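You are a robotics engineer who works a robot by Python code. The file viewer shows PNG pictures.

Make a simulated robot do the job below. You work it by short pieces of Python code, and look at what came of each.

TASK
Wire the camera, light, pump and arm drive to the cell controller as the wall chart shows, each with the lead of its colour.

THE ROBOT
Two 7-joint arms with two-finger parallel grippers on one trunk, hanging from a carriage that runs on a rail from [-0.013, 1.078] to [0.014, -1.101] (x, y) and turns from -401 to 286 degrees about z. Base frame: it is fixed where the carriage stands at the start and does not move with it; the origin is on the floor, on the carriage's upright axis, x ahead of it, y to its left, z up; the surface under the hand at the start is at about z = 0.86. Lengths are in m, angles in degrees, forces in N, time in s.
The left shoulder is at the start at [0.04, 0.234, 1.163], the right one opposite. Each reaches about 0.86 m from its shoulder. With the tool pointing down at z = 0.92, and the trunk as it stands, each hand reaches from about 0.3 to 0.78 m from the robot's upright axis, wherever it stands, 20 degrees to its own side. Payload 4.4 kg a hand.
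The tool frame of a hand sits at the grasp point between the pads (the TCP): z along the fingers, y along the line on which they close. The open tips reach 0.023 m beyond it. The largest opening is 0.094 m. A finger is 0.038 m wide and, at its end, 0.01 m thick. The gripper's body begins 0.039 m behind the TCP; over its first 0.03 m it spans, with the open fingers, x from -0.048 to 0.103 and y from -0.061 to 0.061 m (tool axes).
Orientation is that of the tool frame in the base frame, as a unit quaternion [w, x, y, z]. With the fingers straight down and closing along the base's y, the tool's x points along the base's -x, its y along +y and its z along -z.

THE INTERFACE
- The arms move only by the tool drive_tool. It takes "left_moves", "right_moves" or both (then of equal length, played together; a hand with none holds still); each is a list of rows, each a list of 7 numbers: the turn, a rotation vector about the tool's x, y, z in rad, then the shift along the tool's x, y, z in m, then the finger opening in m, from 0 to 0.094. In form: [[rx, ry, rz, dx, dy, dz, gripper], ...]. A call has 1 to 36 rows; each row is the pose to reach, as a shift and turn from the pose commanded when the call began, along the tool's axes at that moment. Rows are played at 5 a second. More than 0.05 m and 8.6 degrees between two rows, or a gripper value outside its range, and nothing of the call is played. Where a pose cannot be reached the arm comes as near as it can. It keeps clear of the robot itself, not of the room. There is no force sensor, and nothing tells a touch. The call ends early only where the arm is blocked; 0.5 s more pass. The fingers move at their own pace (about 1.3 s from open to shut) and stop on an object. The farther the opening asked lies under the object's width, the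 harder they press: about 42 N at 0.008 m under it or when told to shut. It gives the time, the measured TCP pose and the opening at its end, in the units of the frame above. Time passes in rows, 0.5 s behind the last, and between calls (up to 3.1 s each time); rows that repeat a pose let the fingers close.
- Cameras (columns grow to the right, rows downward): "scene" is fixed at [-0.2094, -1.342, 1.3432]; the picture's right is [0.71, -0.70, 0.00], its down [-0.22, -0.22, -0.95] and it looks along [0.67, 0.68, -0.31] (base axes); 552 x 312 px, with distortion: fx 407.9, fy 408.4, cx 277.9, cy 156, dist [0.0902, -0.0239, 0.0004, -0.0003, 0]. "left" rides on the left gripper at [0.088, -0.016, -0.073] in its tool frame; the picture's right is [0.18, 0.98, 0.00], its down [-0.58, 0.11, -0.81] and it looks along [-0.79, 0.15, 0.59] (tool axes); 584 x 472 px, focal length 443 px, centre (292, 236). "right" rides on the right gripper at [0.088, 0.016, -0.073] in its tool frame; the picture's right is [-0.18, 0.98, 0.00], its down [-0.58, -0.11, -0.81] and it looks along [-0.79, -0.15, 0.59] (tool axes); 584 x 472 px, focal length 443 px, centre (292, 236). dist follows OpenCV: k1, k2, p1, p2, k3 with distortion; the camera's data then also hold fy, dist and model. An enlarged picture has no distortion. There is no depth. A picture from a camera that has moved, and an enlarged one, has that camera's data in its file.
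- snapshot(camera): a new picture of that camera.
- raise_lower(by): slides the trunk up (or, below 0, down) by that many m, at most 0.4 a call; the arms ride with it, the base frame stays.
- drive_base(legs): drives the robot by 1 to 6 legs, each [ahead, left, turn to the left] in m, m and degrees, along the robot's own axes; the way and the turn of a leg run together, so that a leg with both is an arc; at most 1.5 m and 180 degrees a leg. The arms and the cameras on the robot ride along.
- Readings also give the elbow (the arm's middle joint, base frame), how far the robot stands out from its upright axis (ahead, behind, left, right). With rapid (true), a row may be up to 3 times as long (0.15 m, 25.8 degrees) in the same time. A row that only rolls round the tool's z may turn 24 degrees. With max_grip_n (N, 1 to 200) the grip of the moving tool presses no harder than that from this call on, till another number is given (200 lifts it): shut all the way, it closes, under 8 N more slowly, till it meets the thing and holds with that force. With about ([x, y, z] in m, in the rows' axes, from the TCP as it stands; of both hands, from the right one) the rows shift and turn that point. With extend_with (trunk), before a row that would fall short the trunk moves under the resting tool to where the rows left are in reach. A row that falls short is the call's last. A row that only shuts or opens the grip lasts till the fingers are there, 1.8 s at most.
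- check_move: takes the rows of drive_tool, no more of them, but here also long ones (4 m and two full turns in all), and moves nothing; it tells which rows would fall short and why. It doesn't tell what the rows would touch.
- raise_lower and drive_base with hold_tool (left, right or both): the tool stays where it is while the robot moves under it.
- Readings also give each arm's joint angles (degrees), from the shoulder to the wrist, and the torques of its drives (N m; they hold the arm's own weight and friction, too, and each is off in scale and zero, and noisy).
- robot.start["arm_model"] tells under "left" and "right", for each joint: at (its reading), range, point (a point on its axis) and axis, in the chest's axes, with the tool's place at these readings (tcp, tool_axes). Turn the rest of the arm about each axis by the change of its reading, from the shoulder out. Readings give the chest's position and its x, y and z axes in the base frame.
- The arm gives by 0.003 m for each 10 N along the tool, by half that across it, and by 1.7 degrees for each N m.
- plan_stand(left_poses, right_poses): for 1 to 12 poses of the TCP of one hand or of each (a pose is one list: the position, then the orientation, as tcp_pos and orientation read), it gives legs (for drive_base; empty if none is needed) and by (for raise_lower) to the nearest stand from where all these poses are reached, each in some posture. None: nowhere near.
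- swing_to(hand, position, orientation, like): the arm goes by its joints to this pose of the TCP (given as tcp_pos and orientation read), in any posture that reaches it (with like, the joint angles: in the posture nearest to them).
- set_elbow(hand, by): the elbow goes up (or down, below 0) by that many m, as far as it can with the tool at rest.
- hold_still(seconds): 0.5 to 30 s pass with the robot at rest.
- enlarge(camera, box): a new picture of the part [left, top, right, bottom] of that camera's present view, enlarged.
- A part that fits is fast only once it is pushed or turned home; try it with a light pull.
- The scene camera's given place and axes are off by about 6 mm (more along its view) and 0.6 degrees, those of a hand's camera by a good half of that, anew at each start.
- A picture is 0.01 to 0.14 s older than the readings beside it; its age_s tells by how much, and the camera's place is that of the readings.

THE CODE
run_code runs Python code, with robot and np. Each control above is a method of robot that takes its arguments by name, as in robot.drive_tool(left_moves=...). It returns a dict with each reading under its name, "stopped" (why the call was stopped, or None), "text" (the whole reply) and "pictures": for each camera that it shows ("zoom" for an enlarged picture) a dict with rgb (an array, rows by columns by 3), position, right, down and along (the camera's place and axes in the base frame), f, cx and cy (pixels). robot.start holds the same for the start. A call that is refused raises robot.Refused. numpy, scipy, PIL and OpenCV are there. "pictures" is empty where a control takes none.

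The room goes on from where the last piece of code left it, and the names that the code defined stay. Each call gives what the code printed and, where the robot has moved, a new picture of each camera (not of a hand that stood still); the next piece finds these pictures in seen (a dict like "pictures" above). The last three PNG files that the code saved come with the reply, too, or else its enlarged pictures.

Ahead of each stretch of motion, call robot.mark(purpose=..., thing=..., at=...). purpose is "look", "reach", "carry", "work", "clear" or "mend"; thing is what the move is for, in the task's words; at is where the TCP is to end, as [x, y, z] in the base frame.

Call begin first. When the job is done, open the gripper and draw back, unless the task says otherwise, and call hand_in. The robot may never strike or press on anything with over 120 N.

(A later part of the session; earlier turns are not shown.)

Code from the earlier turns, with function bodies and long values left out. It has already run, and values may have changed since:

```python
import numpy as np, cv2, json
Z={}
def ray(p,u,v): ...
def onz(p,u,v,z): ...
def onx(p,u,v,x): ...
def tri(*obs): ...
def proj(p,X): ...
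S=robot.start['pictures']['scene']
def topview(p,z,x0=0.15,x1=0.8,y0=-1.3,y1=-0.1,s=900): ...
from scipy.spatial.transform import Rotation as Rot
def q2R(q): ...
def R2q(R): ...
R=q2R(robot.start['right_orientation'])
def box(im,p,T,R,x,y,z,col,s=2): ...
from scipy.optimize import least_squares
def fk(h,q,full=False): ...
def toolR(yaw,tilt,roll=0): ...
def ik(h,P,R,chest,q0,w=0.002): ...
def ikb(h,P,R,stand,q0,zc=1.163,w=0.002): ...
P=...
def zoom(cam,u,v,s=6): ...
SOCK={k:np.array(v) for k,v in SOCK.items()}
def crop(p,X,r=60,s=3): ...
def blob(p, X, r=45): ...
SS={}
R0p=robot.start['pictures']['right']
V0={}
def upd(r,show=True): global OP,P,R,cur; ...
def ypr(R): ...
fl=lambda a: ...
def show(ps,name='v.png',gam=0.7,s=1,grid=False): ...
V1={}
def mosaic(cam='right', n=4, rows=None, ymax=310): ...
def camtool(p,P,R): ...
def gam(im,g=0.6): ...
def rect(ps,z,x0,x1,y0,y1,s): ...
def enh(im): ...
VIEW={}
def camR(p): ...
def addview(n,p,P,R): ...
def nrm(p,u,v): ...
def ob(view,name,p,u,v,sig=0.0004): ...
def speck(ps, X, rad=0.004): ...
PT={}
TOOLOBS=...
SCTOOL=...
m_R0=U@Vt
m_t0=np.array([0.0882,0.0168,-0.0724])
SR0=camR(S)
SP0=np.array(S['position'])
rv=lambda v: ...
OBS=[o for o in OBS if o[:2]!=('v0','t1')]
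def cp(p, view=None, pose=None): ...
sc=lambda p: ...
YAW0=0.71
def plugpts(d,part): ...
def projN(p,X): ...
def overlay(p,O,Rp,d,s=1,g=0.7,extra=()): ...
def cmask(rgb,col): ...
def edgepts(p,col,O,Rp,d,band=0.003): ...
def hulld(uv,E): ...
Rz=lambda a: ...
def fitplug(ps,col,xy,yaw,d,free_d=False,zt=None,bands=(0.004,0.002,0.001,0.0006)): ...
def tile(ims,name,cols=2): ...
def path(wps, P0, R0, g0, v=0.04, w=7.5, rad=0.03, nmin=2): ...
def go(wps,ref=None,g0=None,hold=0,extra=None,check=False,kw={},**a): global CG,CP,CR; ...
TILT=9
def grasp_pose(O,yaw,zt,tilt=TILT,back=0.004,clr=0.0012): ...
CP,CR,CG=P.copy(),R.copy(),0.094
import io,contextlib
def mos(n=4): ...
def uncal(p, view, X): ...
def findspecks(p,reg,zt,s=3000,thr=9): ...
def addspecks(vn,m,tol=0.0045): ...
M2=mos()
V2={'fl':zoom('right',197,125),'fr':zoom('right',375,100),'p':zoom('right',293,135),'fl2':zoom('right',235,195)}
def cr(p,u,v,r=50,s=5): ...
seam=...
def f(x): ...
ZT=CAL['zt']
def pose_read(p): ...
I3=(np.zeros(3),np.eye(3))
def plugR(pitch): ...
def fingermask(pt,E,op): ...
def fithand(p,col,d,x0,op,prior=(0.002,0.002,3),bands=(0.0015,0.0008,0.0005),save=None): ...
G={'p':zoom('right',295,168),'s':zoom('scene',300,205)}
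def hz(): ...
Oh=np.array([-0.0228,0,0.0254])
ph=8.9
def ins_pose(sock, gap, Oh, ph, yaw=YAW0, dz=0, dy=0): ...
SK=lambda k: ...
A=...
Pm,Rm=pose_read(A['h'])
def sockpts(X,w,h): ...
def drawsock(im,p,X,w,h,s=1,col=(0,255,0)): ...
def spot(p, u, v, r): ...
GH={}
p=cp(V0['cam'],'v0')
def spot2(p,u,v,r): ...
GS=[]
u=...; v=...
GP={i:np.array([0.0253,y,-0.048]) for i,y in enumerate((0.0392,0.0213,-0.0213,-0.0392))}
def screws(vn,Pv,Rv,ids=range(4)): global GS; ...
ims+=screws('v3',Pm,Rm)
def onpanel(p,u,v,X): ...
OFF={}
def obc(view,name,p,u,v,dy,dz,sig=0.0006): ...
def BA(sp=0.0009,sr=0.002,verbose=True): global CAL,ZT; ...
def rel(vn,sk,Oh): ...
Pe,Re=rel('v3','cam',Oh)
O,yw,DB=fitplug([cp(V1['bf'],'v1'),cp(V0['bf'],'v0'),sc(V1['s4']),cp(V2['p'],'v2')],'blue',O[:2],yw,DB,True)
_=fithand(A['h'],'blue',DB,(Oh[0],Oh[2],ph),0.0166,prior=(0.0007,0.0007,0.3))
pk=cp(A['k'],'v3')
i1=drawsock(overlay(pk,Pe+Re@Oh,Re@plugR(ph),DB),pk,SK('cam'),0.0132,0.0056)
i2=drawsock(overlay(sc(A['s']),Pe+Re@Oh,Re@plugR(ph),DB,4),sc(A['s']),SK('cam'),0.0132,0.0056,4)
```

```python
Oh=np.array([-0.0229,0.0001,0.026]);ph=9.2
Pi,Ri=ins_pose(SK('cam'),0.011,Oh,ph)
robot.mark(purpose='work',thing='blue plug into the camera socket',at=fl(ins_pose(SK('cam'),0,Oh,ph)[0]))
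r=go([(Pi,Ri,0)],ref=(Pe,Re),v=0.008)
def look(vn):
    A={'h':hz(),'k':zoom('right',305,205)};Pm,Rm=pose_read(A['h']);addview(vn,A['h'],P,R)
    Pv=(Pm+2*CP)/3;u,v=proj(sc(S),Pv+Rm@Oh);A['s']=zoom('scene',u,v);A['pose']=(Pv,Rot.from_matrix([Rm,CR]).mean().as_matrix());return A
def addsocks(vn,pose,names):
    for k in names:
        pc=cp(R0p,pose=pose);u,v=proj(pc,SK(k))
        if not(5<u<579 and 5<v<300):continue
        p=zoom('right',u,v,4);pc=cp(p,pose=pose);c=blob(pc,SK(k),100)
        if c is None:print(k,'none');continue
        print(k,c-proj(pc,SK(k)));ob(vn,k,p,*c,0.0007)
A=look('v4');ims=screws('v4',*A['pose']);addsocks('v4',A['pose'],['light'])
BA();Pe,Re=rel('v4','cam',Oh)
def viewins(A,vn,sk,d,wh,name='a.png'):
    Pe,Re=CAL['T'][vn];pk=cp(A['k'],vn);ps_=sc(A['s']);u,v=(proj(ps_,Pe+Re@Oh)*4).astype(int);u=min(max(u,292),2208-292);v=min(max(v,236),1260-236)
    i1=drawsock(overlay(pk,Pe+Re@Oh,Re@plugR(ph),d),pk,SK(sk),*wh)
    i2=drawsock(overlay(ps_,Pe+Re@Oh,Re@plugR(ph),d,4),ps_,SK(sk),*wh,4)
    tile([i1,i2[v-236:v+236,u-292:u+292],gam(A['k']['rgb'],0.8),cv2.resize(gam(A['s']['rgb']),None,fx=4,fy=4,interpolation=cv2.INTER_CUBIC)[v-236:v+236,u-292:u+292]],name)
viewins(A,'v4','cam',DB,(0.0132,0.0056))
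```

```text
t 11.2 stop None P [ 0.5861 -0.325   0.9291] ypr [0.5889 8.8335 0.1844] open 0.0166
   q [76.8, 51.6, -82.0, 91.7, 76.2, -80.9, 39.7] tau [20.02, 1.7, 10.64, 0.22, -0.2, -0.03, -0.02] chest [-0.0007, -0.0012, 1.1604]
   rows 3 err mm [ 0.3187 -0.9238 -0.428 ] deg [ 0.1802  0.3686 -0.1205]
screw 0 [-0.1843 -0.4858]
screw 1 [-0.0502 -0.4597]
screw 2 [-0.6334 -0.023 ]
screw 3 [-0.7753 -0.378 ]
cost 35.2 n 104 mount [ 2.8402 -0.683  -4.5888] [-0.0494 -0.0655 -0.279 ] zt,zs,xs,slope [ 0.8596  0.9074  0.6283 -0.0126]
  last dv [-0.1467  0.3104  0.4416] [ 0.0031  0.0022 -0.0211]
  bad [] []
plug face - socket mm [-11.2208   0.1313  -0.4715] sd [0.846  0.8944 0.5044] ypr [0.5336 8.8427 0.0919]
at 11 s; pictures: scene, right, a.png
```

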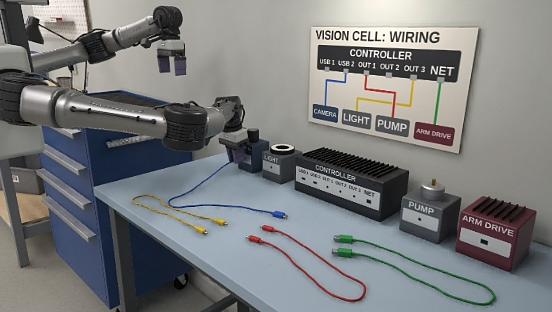

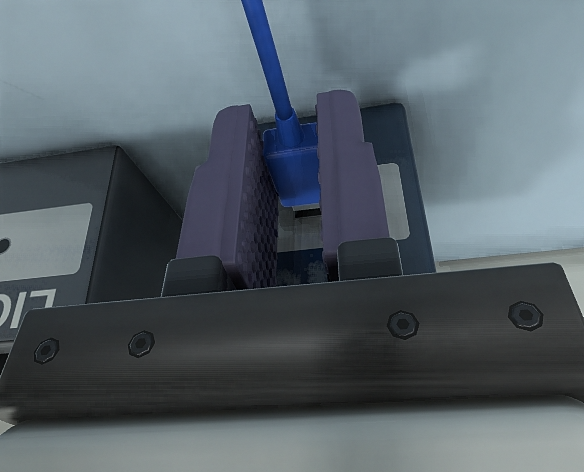

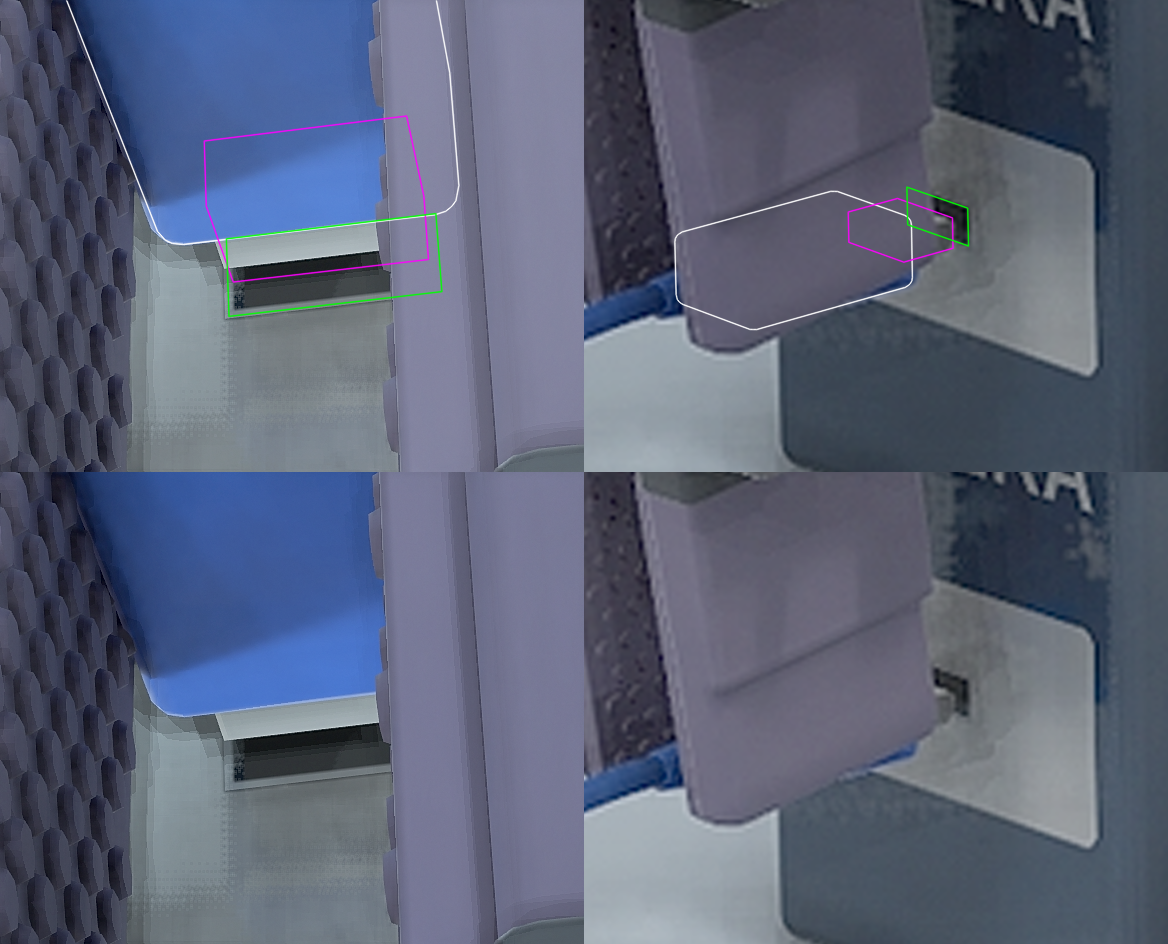

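```python
obc('v4','cam',A['k'],235,308.5,-0.0066,0.0028)
BA();Pe,Re=rel('v4','cam',Oh)
tau0=np.array(cur['right_joint torques'])
def jac():
    q=np.array(cur['right_joint angles']);p0,R0_=fk('right',q);J=np.zeros((6,7))
    for i in range(7):
        dq=np.zeros(7);dq[i]=0.01;p,r_=fk('right',q+dq);J[:3,i]=(p-p0)/np.radians(0.01);J[3:,i]=Rot.from_matrix(r_@R0_.T).as_rotvec()/np.radians(0.01)
    return J
def force(tau0):
    J=jac();dt=np.array(cur['right_joint torques'])-tau0;sg=np.array([1,1,.7,.7,.15,.15,.15])
    Jp=J[:3]+np.cross(J[3:].T,R@Oh).T
    F=np.linalg.lstsq(Jp.T/sg[:,None],dt/sg,rcond=None)[0];print('force est',F.round(1),'dtau',dt.round(2));return F
Pa,Ri=ins_pose(SK('cam'),0.0095,Oh,ph);Pb,_=ins_pose(SK('cam'),-0.002,Oh,ph)
r=go([(Pa,Ri,0),(Pb,Ri,0)],ref=(Pe,Re),v=0.003,rad=0.001)
force(tau0)
A=look('v5');ims=screws('v5',*A['pose'])
BA();Pe,Re=rel('v5','cam',Oh)
viewins(A,'v5','cam',DB,(0.0132,0.0056))
```

```text
cost 36.3 n 106 mount [ 2.8716 -0.6698 -4.5697] [-0.0669 -0.0685 -0.281 ] zt,zs,xs,slope [ 0.8595  0.9072  0.6284 -0.0128]
  last dv [-0.1853  0.0803  0.6788] [-0.0053 -0.0945 -0.0253]
  bad [] []
plug face - socket mm [-11.2214  -0.2547  -0.0399] sd [0.4549 0.1518 0.314 ] ypr [0.5296 8.9394 0.0825]
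t 12.8 stop None P [ 0.5945 -0.3234  0.9295] ypr [ 0.9136  9.1747 -0.0733] open 0.0166
   q [76.9, 50.4, -81.8, 89.4, 76.0, -80.7, 38.2] tau [20.72, 0.78, 11.34, -1.1, -1.35, 1.16, 0.05] chest [-0.0005, 0.0001, 1.1602]
   rows 6 err mm [-4.3044  0.5111  0.2803] deg [-0.0737  0.0243  0.2036]
force est [ 9.8 -0.5 -2.7] dtau [ 0.7  -0.92  0.7  -1.32 -1.15  1.19  0.07]
screw 0 [-4.0068  0.9285]
screw 1 [-3.8621  0.9393]
screw 2 [-4.0722  1.    ]
screw 3 [-3.9837  1.1039]
cost 36.5 n 114 mount [ 2.8776 -0.6797 -4.5682] [-0.0687 -0.063  -0.2833] zt,zs,xs,slope [ 0.8596  0.9073  0.6284 -0.0129]
  last dv [ 0.079  -0.1183 -0.1893] [ 0.0147 -0.0006 -0.009 ]
  bad [] []
plug face - socket mm [-1.7007  0.6431  0.0066] sd [0.7792 0.8277 0.4732] ypr [ 0.9049  9.2737 -0.1086]
at 13 s; pictures: scene, right, a.png
```

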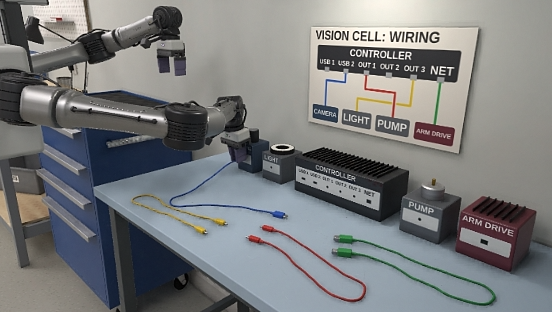

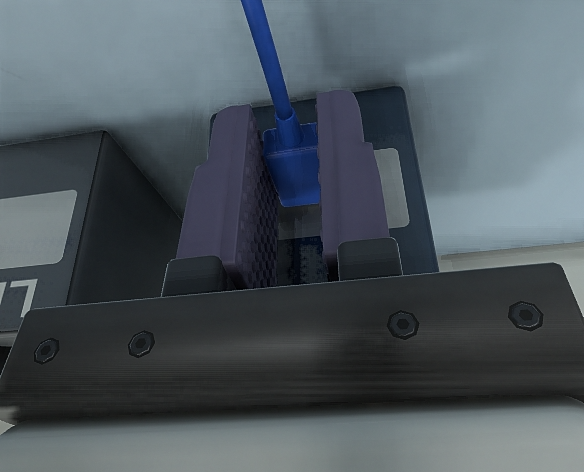

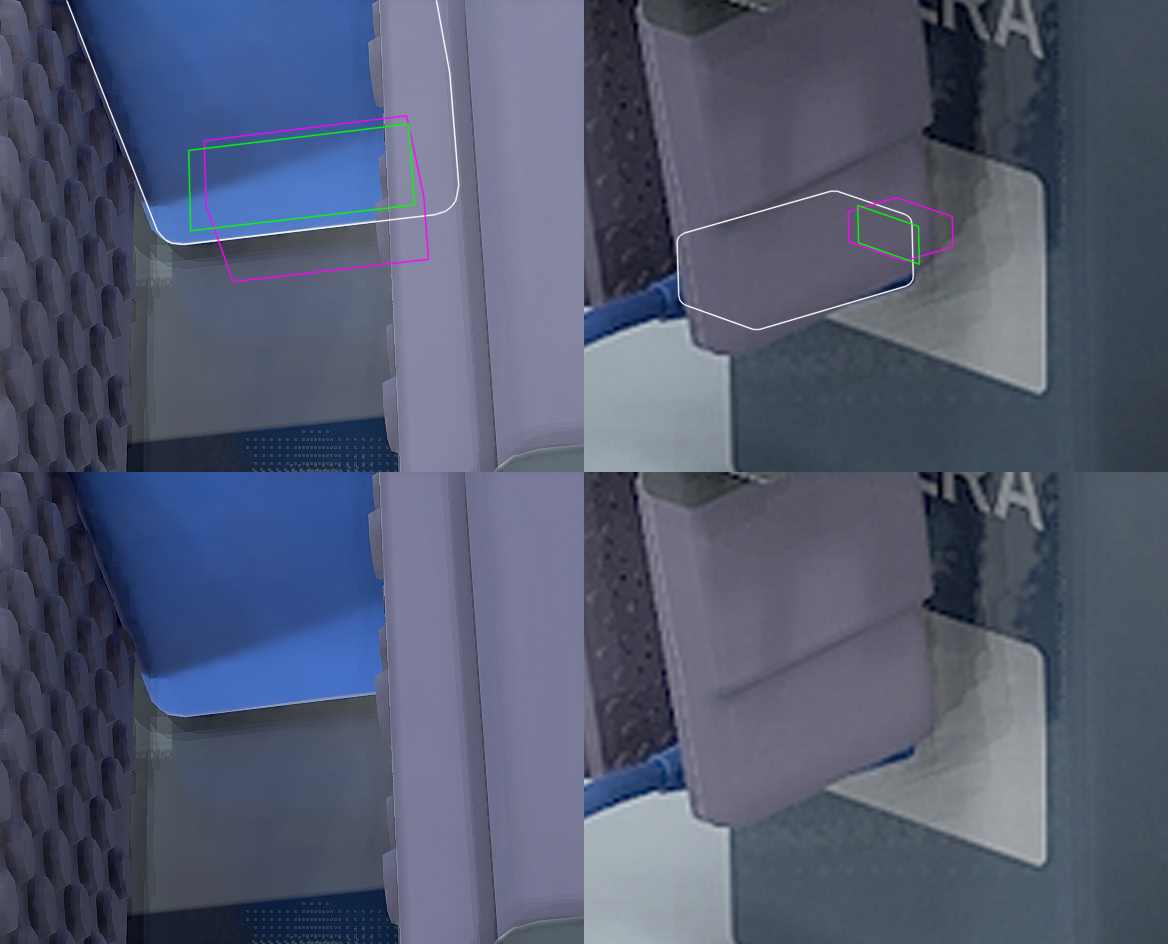

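```python
def rectp(p,X,y0,y1,z0,z1,s=5000):
    ys=y1-(np.arange(int((y1-y0)*s))+.5)/s;zs=z1-(np.arange(int((z1-z0)*s))+.5)/s
    Y,Zz=np.meshgrid(ys,zs);D=X+np.stack([0*Y,Y,Zz],-1)@Rz(YAW0).T-p['position']
    w=D@p['along'];u=p['cx']+p['f']*(D@p['right'])/w-.5;v=p['cy']+p['f']*(D@p['down'])/w-.5
    return cv2.remap(p['rgb'],u.astype('f4'),v.astype('f4'),cv2.INTER_LINEAR)
M5=mos()
reg=(-0.05,0.05,-0.05,0.03)
a=rectp(cp(V0['cam'],'v0'),SK('cam'),*reg);b=rectp(cp(M5,'v5'),SK('cam'),*reg);c=rectp(sc(SS['cam']),SK('cam'),*reg)
tile([gam(a),gam(b),gam(c),cv2.addWeighted(gam(a),.5,gam(b),.5,0)],'a.png')
def edge1(prof):
    g=np.abs(np.gradient(cv2.GaussianBlur(prof.astype('f4').reshape(-1,1),(0,0),1.5).ravel()));i=g[3:-3].argmax()+3;w=g[i-3:i+4];return (w*np.arange(i-3,i+4)).sum()/w.sum()+.5
for im in(a,b,c):
    g=im.astype('f4').mean(2)
    print('left',0.05-(50+edge1(g[130:170,50:120].mean(0)))/5000,'top',0.03-(40+edge1(g[40:110,100:125].mean(1)))/5000,'bot',0.03-(180+edge1(g[180:260,100:125].mean(1)))/5000)
```

```text
left 0.03293064210969762 top 0.01636895834689013 bot -0.01581903644561869
left 0.03337355315044277 top 0.016229135282248786 bot -0.015750986892525562
left 0.032357129919769925 top 0.016349053542573704 bot -0.015844265281357663
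at 13 s; pictures: a.png
```

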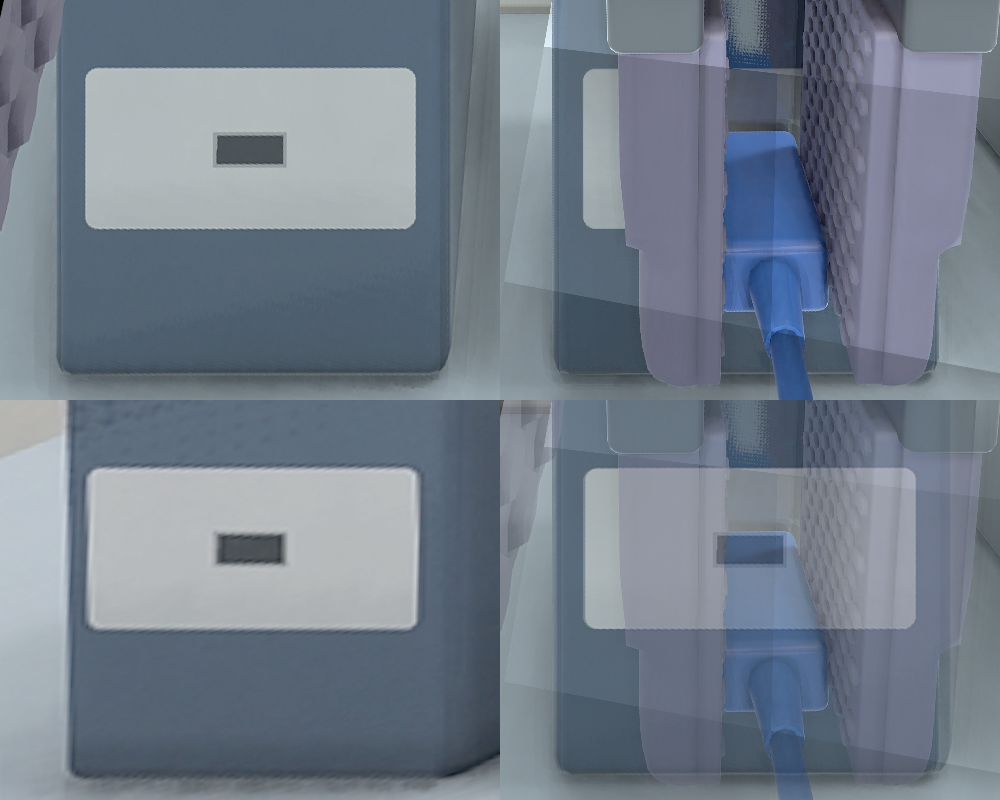

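```python
fwd=Rz(YAW0)[:,0]
def labeledges(m,pose,sk,ycols=(0.025,0.030),yedge=0.033):
    im=rectp(cp(m,pose=pose),SK(sk),-0.05,0.05,-0.05,0.03).astype('f4').mean(2)
    a,b=int((0.05-ycols[1])*5000),int((0.05-ycols[0])*5000)
    o=np.array([0.05-(50+edge1(im[130:170,50:120].mean(0)))/5000,0.03-(40+edge1(im[40:110,a:b].mean(1)))/5000,0.03-(180+edge1(im[180:260,a:b].mean(1)))/5000])*1000
    print('label left/top/bot',o.round(2));return o
T5=CAL['T']['v5'];labeledges(M5,T5,'cam')
r=go([(CP+fwd*0.004,CR,0)],v=0.002)
force(tau0)
M6=mos();labeledges(M6,T5,'cam')
A=look('v6');ims=screws('v6',*T5)
BA();Pe,Re=rel('v6','cam',Oh)
_=fithand(A['h'],'blue',DB,(Oh[0],Oh[2],ph),0.0166,prior=(0.0007,0.0007,0.3))
viewins(A,'v6','cam',DB,(0.0132,0.0056))
```

```text
label left/top/bot [ 33.37  16.23 -15.75]
t 13.6 stop None P [ 0.5973 -0.3237  0.9292] ypr [ 0.9139  8.9462 -0.0715] open 0.0166
   q [77.1, 49.9, -81.7, 88.4, 76.3, -81.0, 37.7] tau [22.05, 0.17, 12.69, -1.64, -1.82, 1.51, -0.08] chest [-0.0017, 0.0002, 1.1606]
   rows 4 err mm [-5.5041  0.1615 -0.0197] deg [-0.0751  0.2527  0.2037]
force est [12.5 -1.  -1.1] dtau [ 2.03 -1.53  2.05 -1.86 -1.62  1.54 -0.06]
label left/top/bot [ 33.66  15.15 -17.15]
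screw 0 [ 3.3796 -1.5219]
screw 1 [ 3.5617 -1.2875]
screw 2 [ 3.5224 -1.3494]
screw 3 [ 3.395  -1.2737]
cost 36.7 n 122 mount [ 2.8793 -0.6699 -4.5647] [-0.0709 -0.0678 -0.2805] zt,zs,xs,slope [ 0.8596  0.9073  0.6284 -0.0128]
  last dv [-0.3117  0.262   0.0749] [ 0.0089 -0.0029 -0.0074]
  bad [] []
plug face - socket mm [ 0.4536  0.7611 -0.0578] sd [0.7821 0.8353 0.4746] ypr [ 0.9173  8.9869 -0.0926]
in hand O [-0.0222  0.0002  0.0253] pitch 8.78 sd [0.58   0.47   0.5009 0.1888] n 221 tip [-0.031   0.0002  0.0266]
at 14 s; pictures: scene, a.png
```

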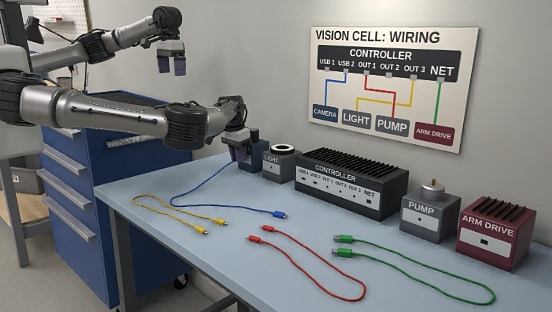

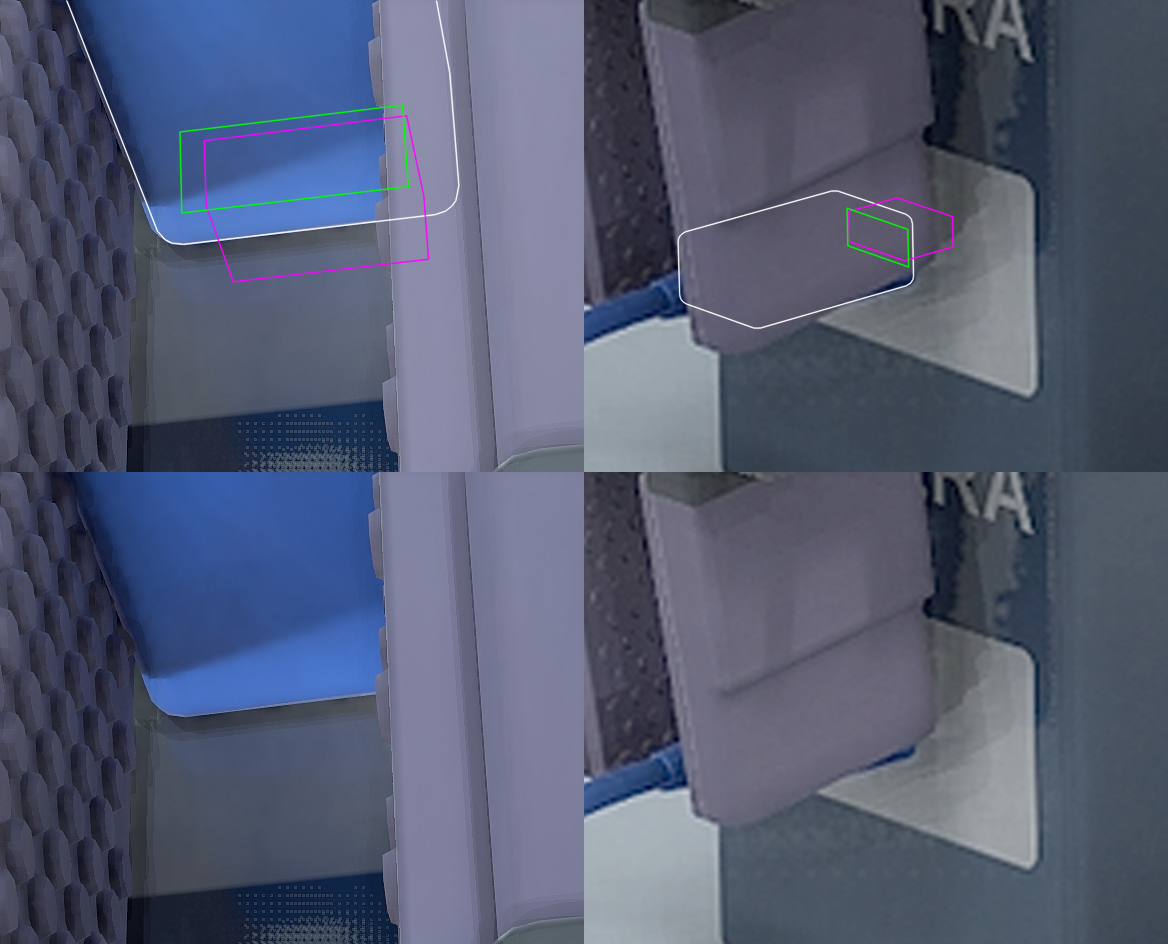

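```python
r=go([(CP+fwd*0.003,CR,0)],v=0.002)
force(tau0)
M7=mos();labeledges(M7,T5,'cam')
ims=screws('tmp',*T5);GS=[g for g in GS if g[0]!='tmp']
_=fithand(hz(),'blue',DB,(Oh[0],Oh[2],ph),0.0166,prior=(0.0007,0.0007,0.3))
p=zoom('scene',*proj(sc(S),SK('cam')));print(p['cx']-SS['cam']['cx'],p['cy']-SS['cam']['cy'])
tile([gam(rectp(sc(p),SK('cam'),*reg)),gam(rectp(sc(SS['cam']),SK('cam'),*reg))],'a.png')
```

```text
t 14.5 stop None P [ 0.5975 -0.3238  0.9294] ypr [1.0371 8.7186 0.0359] open 0.0166
   q [77.2, 49.6, -81.6, 88.0, 76.5, -81.2, 37.3] tau [23.15, 0.24, 12.74, -2.93, -2.81, 2.16, -0.06] chest [-0.0031, 0.0009, 1.1593]
   rows 4 err mm [-8.3039  0.0244  0.1803] deg [0.0285 0.4819 0.3273]
force est [19.  -2.7 -2.6] dtau [ 3.13 -1.46  2.1  -3.15 -2.61  2.19 -0.04]
label left/top/bot [ 33.75  15.1  -17.13]
screw 0 [ 4.0891 -1.7936]
screw 1 [ 4.2856 -1.9377]
screw 2 [ 4.1389 -1.7384]
screw 3 [ 4.2405 -2.0634]
in hand O [-0.0225  0.0002  0.0256] pitch 8.99 sd [0.4081 0.3403 0.3369 0.1603] n 206 tip [-0.0314  0.0002  0.027 ]
0.0 0.0
at 15 s; pictures: scene, a.png
```

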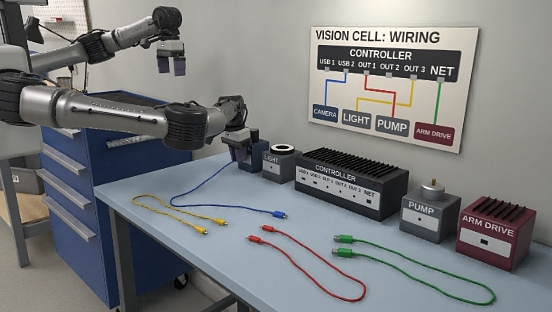

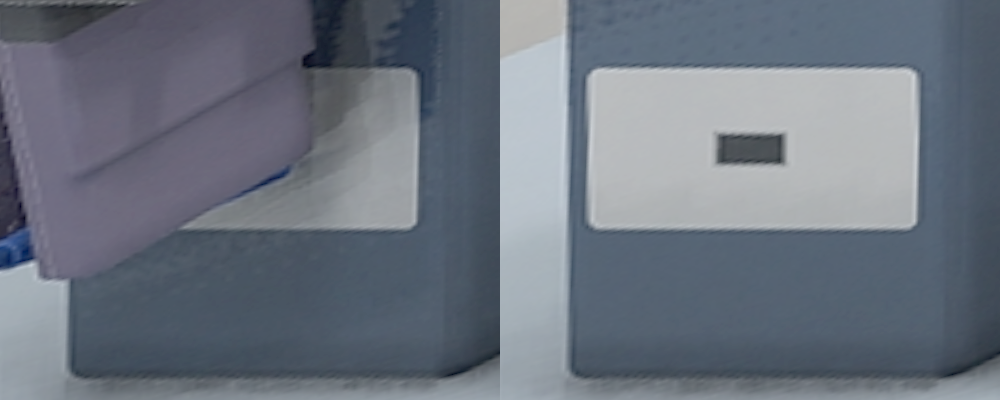

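```python
r=go([(CP-fwd*0.0103,CR,0)],v=0.005)
force(tau0)
M8=mos();labeledges(M8,T5,'cam')
ims=screws('tmp',*T5);GS=[g for g in GS if g[0]!='tmp']
_=fithand(hz(),'blue',DB,(Oh[0],Oh[2],ph),0.0166,prior=(0.0007,0.0007,0.3))
# the second blue plug, from the scene camera
B={'s':zoom('scene',280,215)};pc=sc(B['s'])
m=cmask(pc['rgb'],'blue').astype('u1');dt=cv2.distanceTransform(m,cv2.DIST_L2,5);v,u=np.unravel_index(dt.argmax(),dt.shape);c=onz(pc,u,v,ZT+0.0055);print(c)
O2,yw2,_d=fitplug([pc],'blue',c[:2]+0.015*Rz(-75)[:2,0],-75,DB,bands=(0.005,0.003,0.002,0.001))
tile([overlay(pc,O2,Rz(yw2),DB,2)],'a.png',1)
```

```text
t 15.6 stop None P [ 0.597  -0.3238  0.9288] ypr [1.0378 9.6418 0.0275] open 0.0166
   q [76.6, 50.6, -81.5, 89.7, 75.6, -80.4, 38.3] tau [20.05, 2.28, 10.95, 0.38, 0.32, -0.16, 0.0] chest [0.0004, 0.0005, 1.1607]
   rows 4 err mm [ 1.4953  0.152  -0.4197] deg [ 0.0343 -0.4413  0.3277]
force est [-2.7  1.   1.4] dtau [ 0.03  0.58  0.31  0.16  0.52 -0.13  0.02]
label left/top/bot [ 33.73  15.3  -17.31]
screw 0 [2.3558 0.4539]
screw 1 [2.4966 0.7631]
screw 2 [2.3467 0.9521]
screw 3 [2.3701 0.5141]
in hand O [-0.0224  0.0002  0.0255] pitch 8.93 sd [0.4457 0.3683 0.3743 0.161 ] n 203 tip [-0.0313  0.0002  0.0269]
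[ 0.467  -0.6449  0.8651]
blue O [ 0.4731 -0.6642  0.8649] yaw -72.7 d [0.0296 0.0176 0.0107] zt 0.8596 n [67] rms mm 0.12
at 16 s; pictures: scene, left, a.png
```

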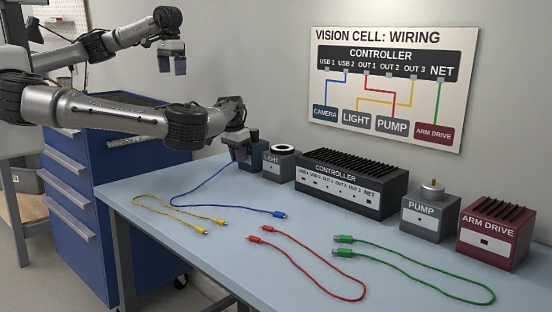

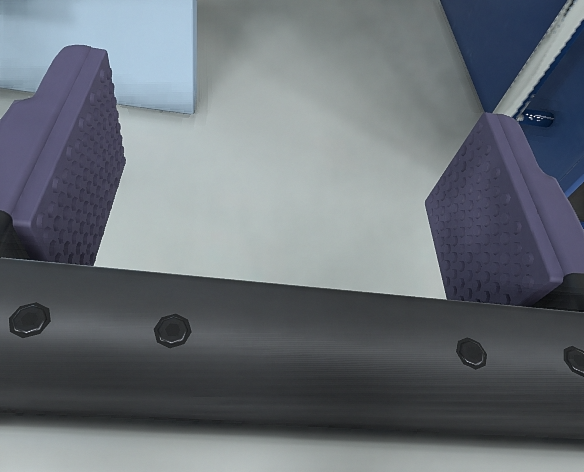

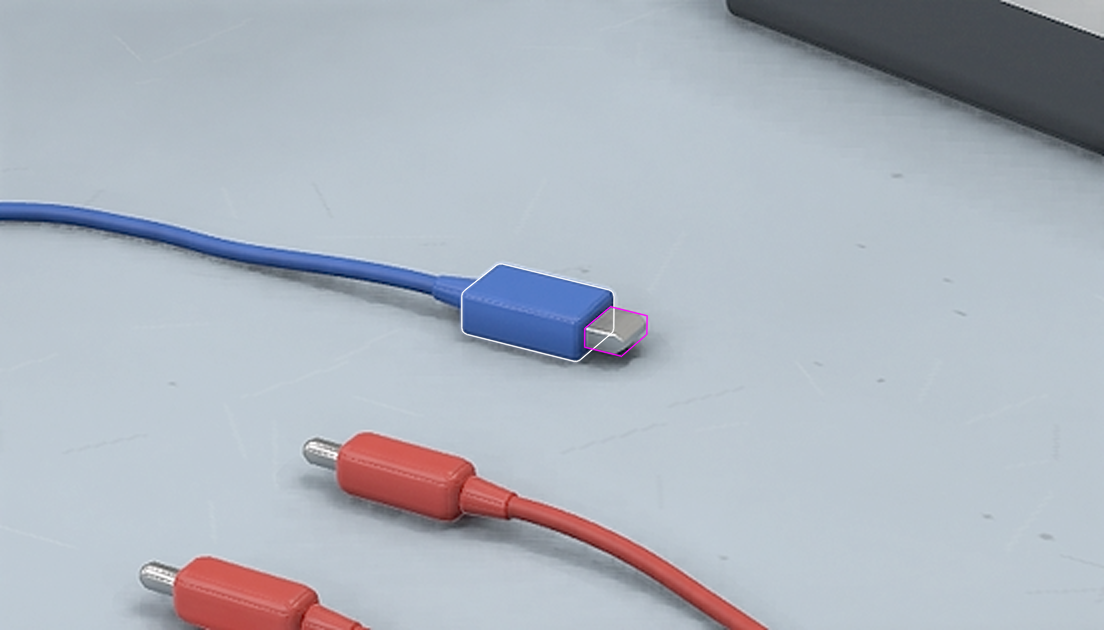

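```python
def release_and_go(wps,op,mark_thing,next_thing,at,**a):
    global CG
    robot.mark(purpose='clear',thing=mark_thing,at=fl(wps[0][0]))
    upd(robot.drive_tool(right_moves=[[0,0,0,0,0,0,op]]));CG=op
    robot.mark(purpose='reach',thing=next_thing,at=fl(at))
    return go(wps,**a)
Pg,Rg=grasp_pose(O2,yw2,ZT)
wps=[(CP+np.array([-0.025,0,0.045]),CR,0.036),(np.array([0.50,-0.52,0.97]),toolR(-50,TILT),0.04),(Pg+[0,0,0.06],Rg,0.04),(Pg+[0,0,0.014],Rg,0.04)]
go(wps,check=True,g0=0.036)
r=release_and_go(wps,0.036,'blue plug in the camera','blue lead, second plug',Pg)
```

```text
14 rows every row is in reach
t 16.4 stop None P [ 0.5957 -0.3247  0.9302] ypr [0.9234 9.8703 0.0353] open 0.0358
   q [76.6, 50.7, -81.5, 90.0, 75.6, -80.3, 38.4] tau [20.19, 2.03, 10.55, 0.02, -0.05, 0.06, -0.05] chest [-0.0, 0.0004, 1.1608]
t 19.7 stop None P [ 0.4677 -0.64    0.9   ] ypr [-72.2787   8.9735   0.1612] open 0.0398
   q [68.8, 78.5, -80.6, 80.5, 79.1, -75.7, 76.2] tau [12.27, 5.1, 9.77, -1.1, -0.2, 0.09, -0.07] chest [0.0002, -0.0005, 1.1618]
   rows 14 err mm [ 2.4796 -0.931  -0.4555] deg [ 0.0738 -0.1458  0.4214]
at 20 s; pictures: scene, right
```

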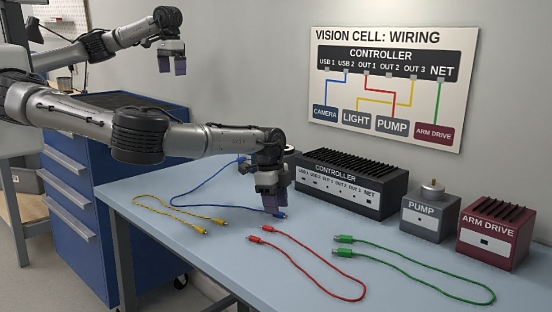

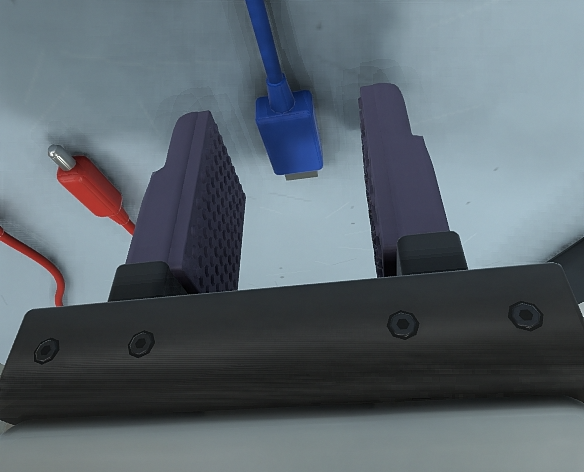

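```python
def hover(vn,col,O,yaw,d,free_d=False,usescrews=True):
    m=mos();addview(vn,m,P,R);Pm,Rm=pose_read(m);pose=((Pm*2+CP)/3,Rm)
    addspecks(vn,m)
    ims=[]
    if usescrews and (pose[1][:,0]@(CAL['sP']-pose[0]))>0.25:ims=screws(vn,*pose)
    BA();Pe,Re=CAL['T'][vn];print('est',Pe,ypr(Re))
    ph_=cp(robot.enlarge(camera='right',box=[218,70,364,188])['pictures']['zoom'],vn);ps_=sc(zoom('scene',*proj(sc(S),O)))
    O1,y1,d1=fitplug([ph_],col,O[:2],yaw,d,free_d)
    # height of the table as the plug's known size gives it
    best=[]
    for dz in(-0.002,-0.001,0,0.001,0.002):
        with contextlib.redirect_stdout(io.StringIO()) as o:fitplug([ph_],col,O1[:2],y1,d1,False,zt=ZT+dz,bands=(0.001,0.0006))
        best.append((dz,o.getvalue().split()[-1]))
    print(best)
    tile([overlay(ph_,O1,Rz(y1),d1),overlay(ps_,O1,Rz(y1),d1)]+([np.hstack(ims)] if ims else []),'a.png')
    return O1,y1,d1,Pe,Re
O2,yw2,_d,Pe,Re=hover('v9','blue',O2,yw2,DB)
```

```text
v9 [('t4', [-0.9, 0.9]), ('t2', [-1.0, 1.2]), ('t3', [-0.9, 1.1])]
cost 36.8 n 128 mount [ 2.8688 -0.6733 -4.5802] [-0.0624 -0.067  -0.2814] zt,zs,xs,slope [ 0.8596  0.9073  0.6285 -0.013 ]
  last dv [-0.0441  0.2343 -0.1581] [ 0.0132 -0.0009 -0.0165]
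  bad [] []
est [ 0.4669 -0.6393  0.9002] [-72.3073   8.8583   0.1479]
blue O [ 0.4726 -0.6649  0.8649] yaw -72.59 d [0.0296 0.0176 0.0107] zt 0.8596 n [449] rms mm 0.1
[(-0.002, '0.2'), (-0.001, '0.14'), (0, '0.1'), (0.001, '0.17'), (0.002, '0.23')]
at 20 s; pictures: a.png
```

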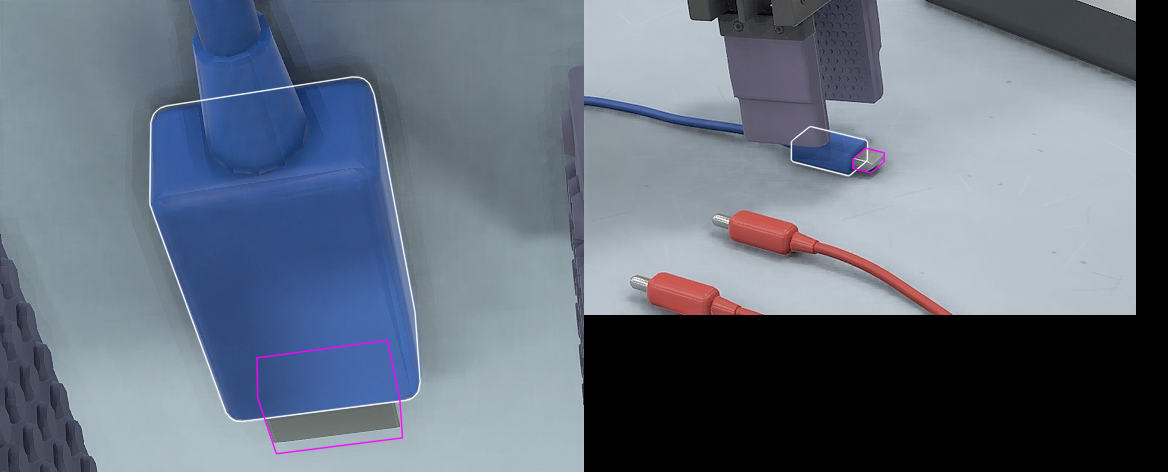

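```python
def grip(O,yaw,Pe,Re,col,d,thing,clr=0.0012,back=0.0045,tilt=TILT):
    global Oh,ph,REF
    Pg,Rg=grasp_pose(O,yaw,ZT,tilt=tilt,back=back,clr=clr)
    robot.mark(purpose='reach',thing=thing,at=fl(Pg))
    go([(Pg,Rg,d[1]+0.012)],ref=(Pe,Re),v=0.012,extra=0.0)
    REF=hz();Pm,Rm=pose_read(REF);Pe=(Pm+2*CP)/3;Re=Rot.from_matrix([Rm,CR]).mean().as_matrix()
    Oh=Re.T@(O-Pe);print('expected',Oh)
    Oh,ph,im=fithand(REF,col,d,(Oh[0],Oh[2],ypr(Re)[1]),OP,prior=(0.0005,0.0005,0.3))
    return im
im=grip(O2,yw2,Pe,Re,'blue',DB,'blue lead, second plug')
assert 0.015<OP<0.0185
Pi,Ri=ins_pose(SK('usb2'),0.016,Oh,ph)
wps=[(CP+[0.005,0,0.04],CR,0),(np.array([0.545,-0.637,0.937]),toolR(-8,ph),0),(Pi,Ri,0)]
go(wps,check=True)
robot.mark(purpose='carry',thing='blue lead, second plug, to USB 2',at=fl(Pi))
r=go(wps,v=0.03,rad=0.02)
A=look('v10');ims=screws('v10',*A['pose']);addsocks('v10',A['pose'],['usb1','o1','o2'])
tile([im,gam(A['h']['rgb']),cr(A['k'],300,290,90,3),np.hstack(ims)],'a.png')
```

```text
t 21.6 stop None P [ 0.4655 -0.6388  0.885 ] ypr [-72.7225   8.9906  -0.2179] open 0.0167
   q [67.3, 78.1, -81.0, 80.1, 78.6, -74.1, 76.9] tau [12.55, 6.0, 10.22, -0.78, -0.14, -0.03, -0.01] chest [0.0002, -0.0003, 1.1618]
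   rows 4 err mm [ 0.9349  0.4331 -1.4864] deg [-0.056   0.2108 -0.1346]
expected [-0.0233  0.0001  0.0252]
in hand O [-0.0235  0.      0.0251] pitch 9.09 sd [0.2977 0.2503 0.2479 0.155 ] n 195 tip [-0.0324  0.      0.0265]
13 rows every row is in reach
t 24.7 stop None P [ 0.5823 -0.637   0.929 ] ypr [0.3611 9.2901 0.2005] open 0.0168
   q [75.7, 60.8, -77.9, 50.6, 86.9, -76.2, -11.4] tau [17.73, 3.98, 8.45, -0.19, -0.1, 0.17, -0.02] chest [0.0003, -0.001, 1.1643]
   rows 13 err mm [-2.1254 -0.6556  0.6284] deg [ 0.2024 -0.1969 -0.3492]
screw 0 [-4.389   0.7358]
screw 1 [-0.8111  0.0676]
screw 2 [-1.768   0.8269]
screw 3 [-1.6705  0.6722]
usb1 [1.8471 2.9169]
o1 [83.8674  8.2945]
o2 [8.8506 4.289 ]
at 25 s; pictures: scene, right, a.png
```

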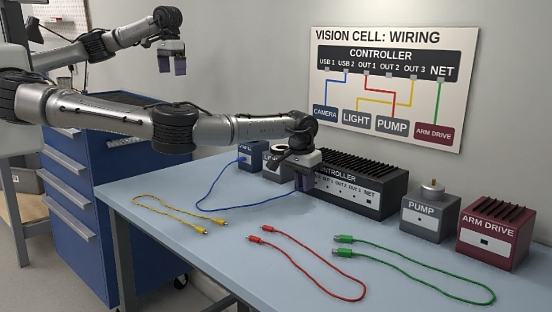

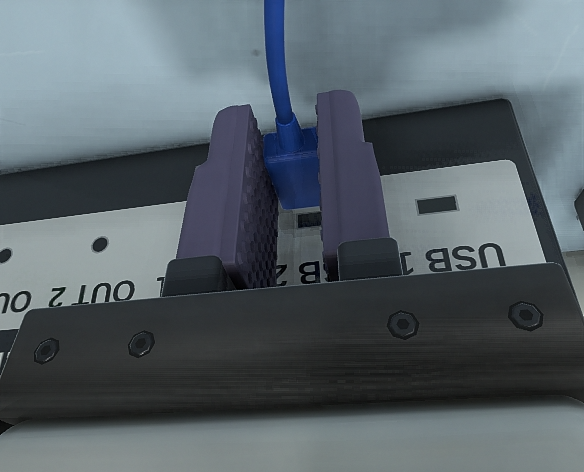

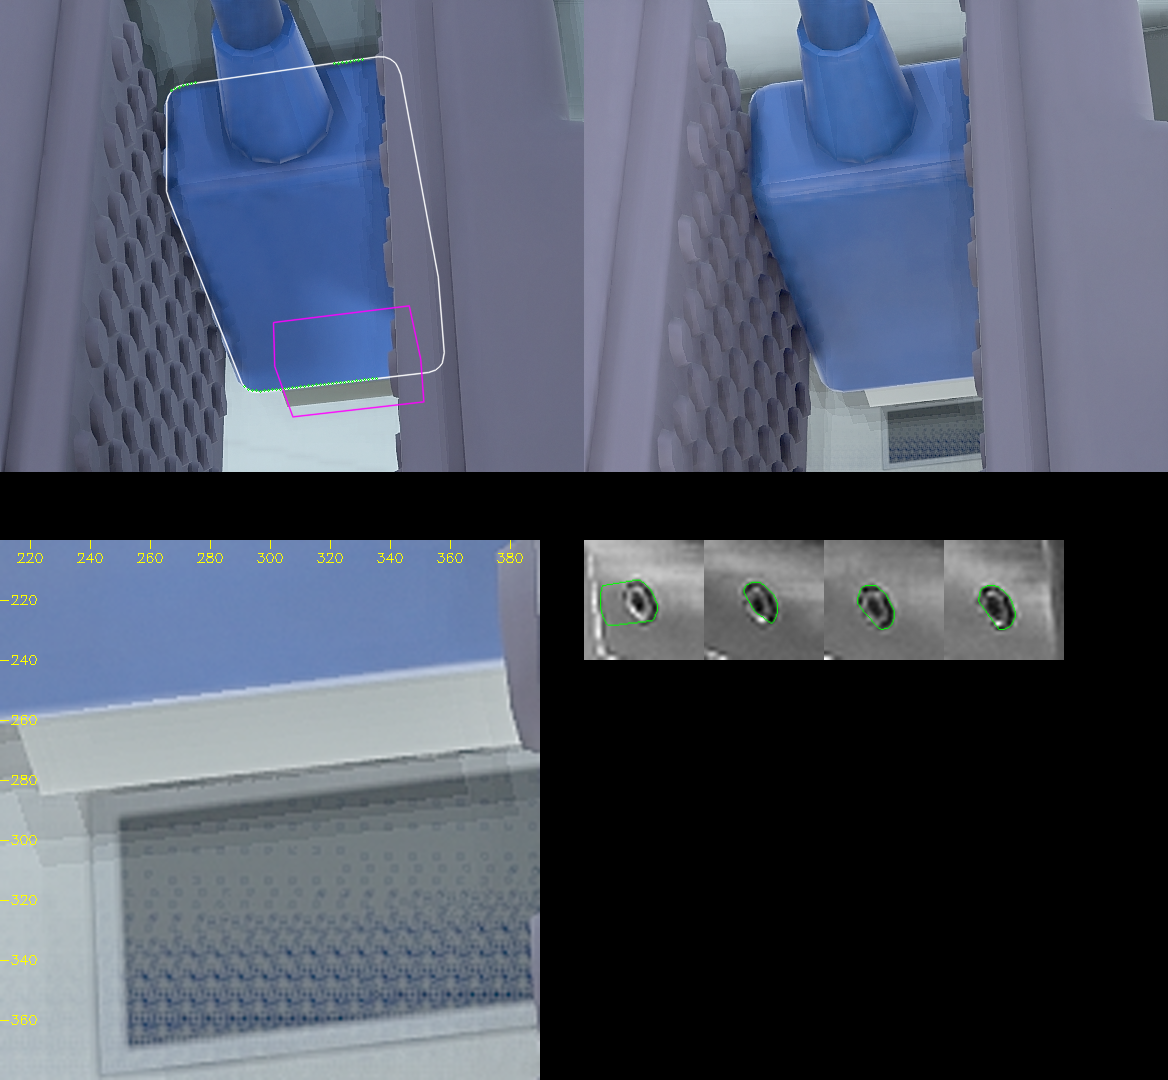

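```python
OBS=[o for o in OBS if o[:2]!=('v10','o1')];GS=[g for g in GS if g[:2]!=('v10',0)]
obc('v10','usb2',A['k'],250,292.5,-0.0066,-0.0028);obc('v10','usb2',A['k'],253,369.3,-0.0066,0.0028)
BA()
Oh,ph,im=fithand(A['h'],'blue',DB,(Oh[0],Oh[2],ph),OP,prior=(0.0004,0.0004,0.3))
Pe,Re=rel('v10','usb2',Oh)
viewins(A,'v10','usb2',DB,(0.0132,0.0056))
```

```text
cost 37.7 n 142 mount [ 2.8511 -0.6634 -4.5804] [-0.0568 -0.0728 -0.2871] zt,zs,xs,slope [ 0.8597  0.9073  0.6284 -0.0129]
  last dv [ 0.3003 -0.1013 -0.153 ] [-0.0086  0.0286 -0.0023]
  bad [] []
in hand O [-0.0237 -0.      0.0254] pitch 9.52 sd [0.3442 0.277  0.3275 0.1428] n 201 tip [-0.0326 -0.      0.0269]
plug face - socket mm [-17.2472  -0.2738  -0.0314] sd [0.4165 0.1389 0.2883] ypr [0.3161 9.3029 0.1028]
at 25 s; pictures: a.png
```

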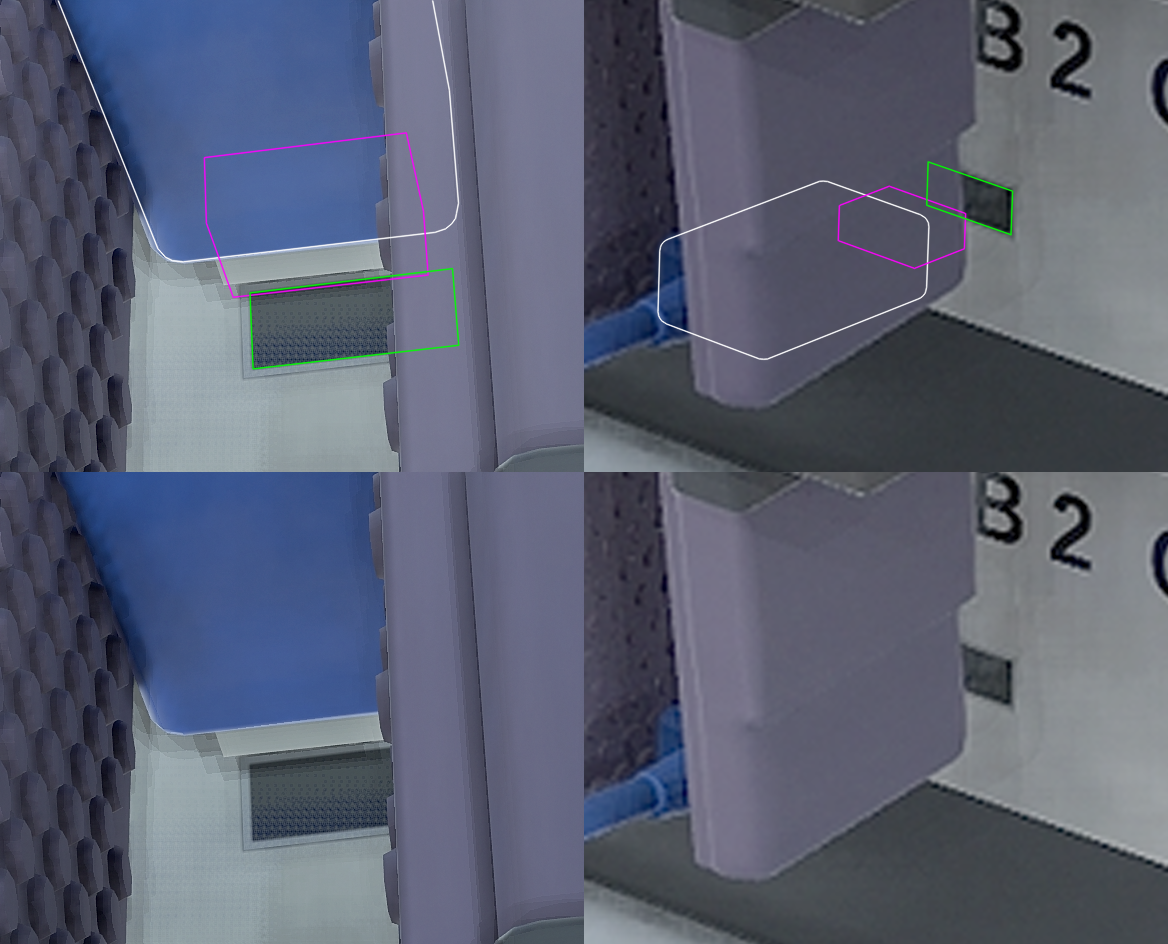

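```python
def push(sk,Pe,Re,d,thing,over=0.008):
    global tau0
    tau0=np.array(cur['right_joint torques'])
    Pa,Ri=ins_pose(SK(sk),d[3]+0.002,Oh,ph);Pb,_=ins_pose(SK(sk),-over,Oh,ph)
    robot.mark(purpose='work',thing=thing,at=fl(ins_pose(SK(sk),0,Oh,ph)[0]))
    go([(Pa,Ri,0),(Pb,Ri,0)],ref=(Pe,Re),v=0.0035,rad=0.001);force(tau0)
def seat(vn,sk,col,d,socks,ids=(1,2,3)):
    global Oh,ph
    A=look(vn);Pm,Rm=pose_read(A['h']);A['pose']=(Pm,Rm)
    ims=screws(vn,Pm,Rm,ids) if ids else [];addsocks(vn,(Pm,Rm),socks);BA()
    Oh,ph,im=fithand(A['h'],col,d,(Oh[0],Oh[2],ph),OP,prior=(0.0004,0.0004,0.3))
    rel(vn,sk,Oh);return A
push('usb2',Pe,Re,DB,'blue plug into USB 2')
A=seat('v11','usb2','blue',DB,['usb1','o2'])
viewins(A,'v11','usb2',DB,(0.0132,0.0056))
```

```text
t 26.7 stop None P [ 0.6009 -0.6367  0.9281] ypr [1.1602 8.9482 0.1391] open 0.0167
   q [77.1, 55.4, -77.3, 41.3, 86.3, -77.1, -16.1] tau [19.33, -0.11, 7.54, -0.36, -0.44, 2.72, 0.14] chest [-0.0022, -0.0003, 1.1639]
   rows 9 err mm [-7.0589 -0.7322 -0.3853] deg [0.1297 0.5759 0.4509]
force est [15.1 -5.2 -6.3] dtau [ 1.6  -4.09 -0.91 -0.17 -0.34  2.55  0.16]
screw 1 [-0.6978 -0.0402]
screw 2 [-1.1992 -0.0526]
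screw 3 [-1.7818  0.0071]
usb1 [3.3223 0.0902]
o2 [9.9816 0.0921]
cost 39.5 n 152 mount [ 2.8596 -0.6686 -4.5853] [-0.0582 -0.0724 -0.2908] zt,zs,xs,slope [ 0.8596  0.9073  0.6285 -0.0134]
  last dv [-0.6178 -0.2372  0.2832] [-0.0277 -0.0501 -0.0739]
  bad [] []
in hand O [-0.0237 -0.      0.0254] pitch 9.48 sd [0.2507 0.212  0.2238 0.1449] n 202 tip [-0.0326 -0.      0.0268]
plug face - socket mm [ 0.4277 -0.2068 -0.3315] sd [0.3891 0.1592 0.2917] ypr [1.0355 9.0366 0.0449]
at 27 s; pictures: scene, right, a.png
```

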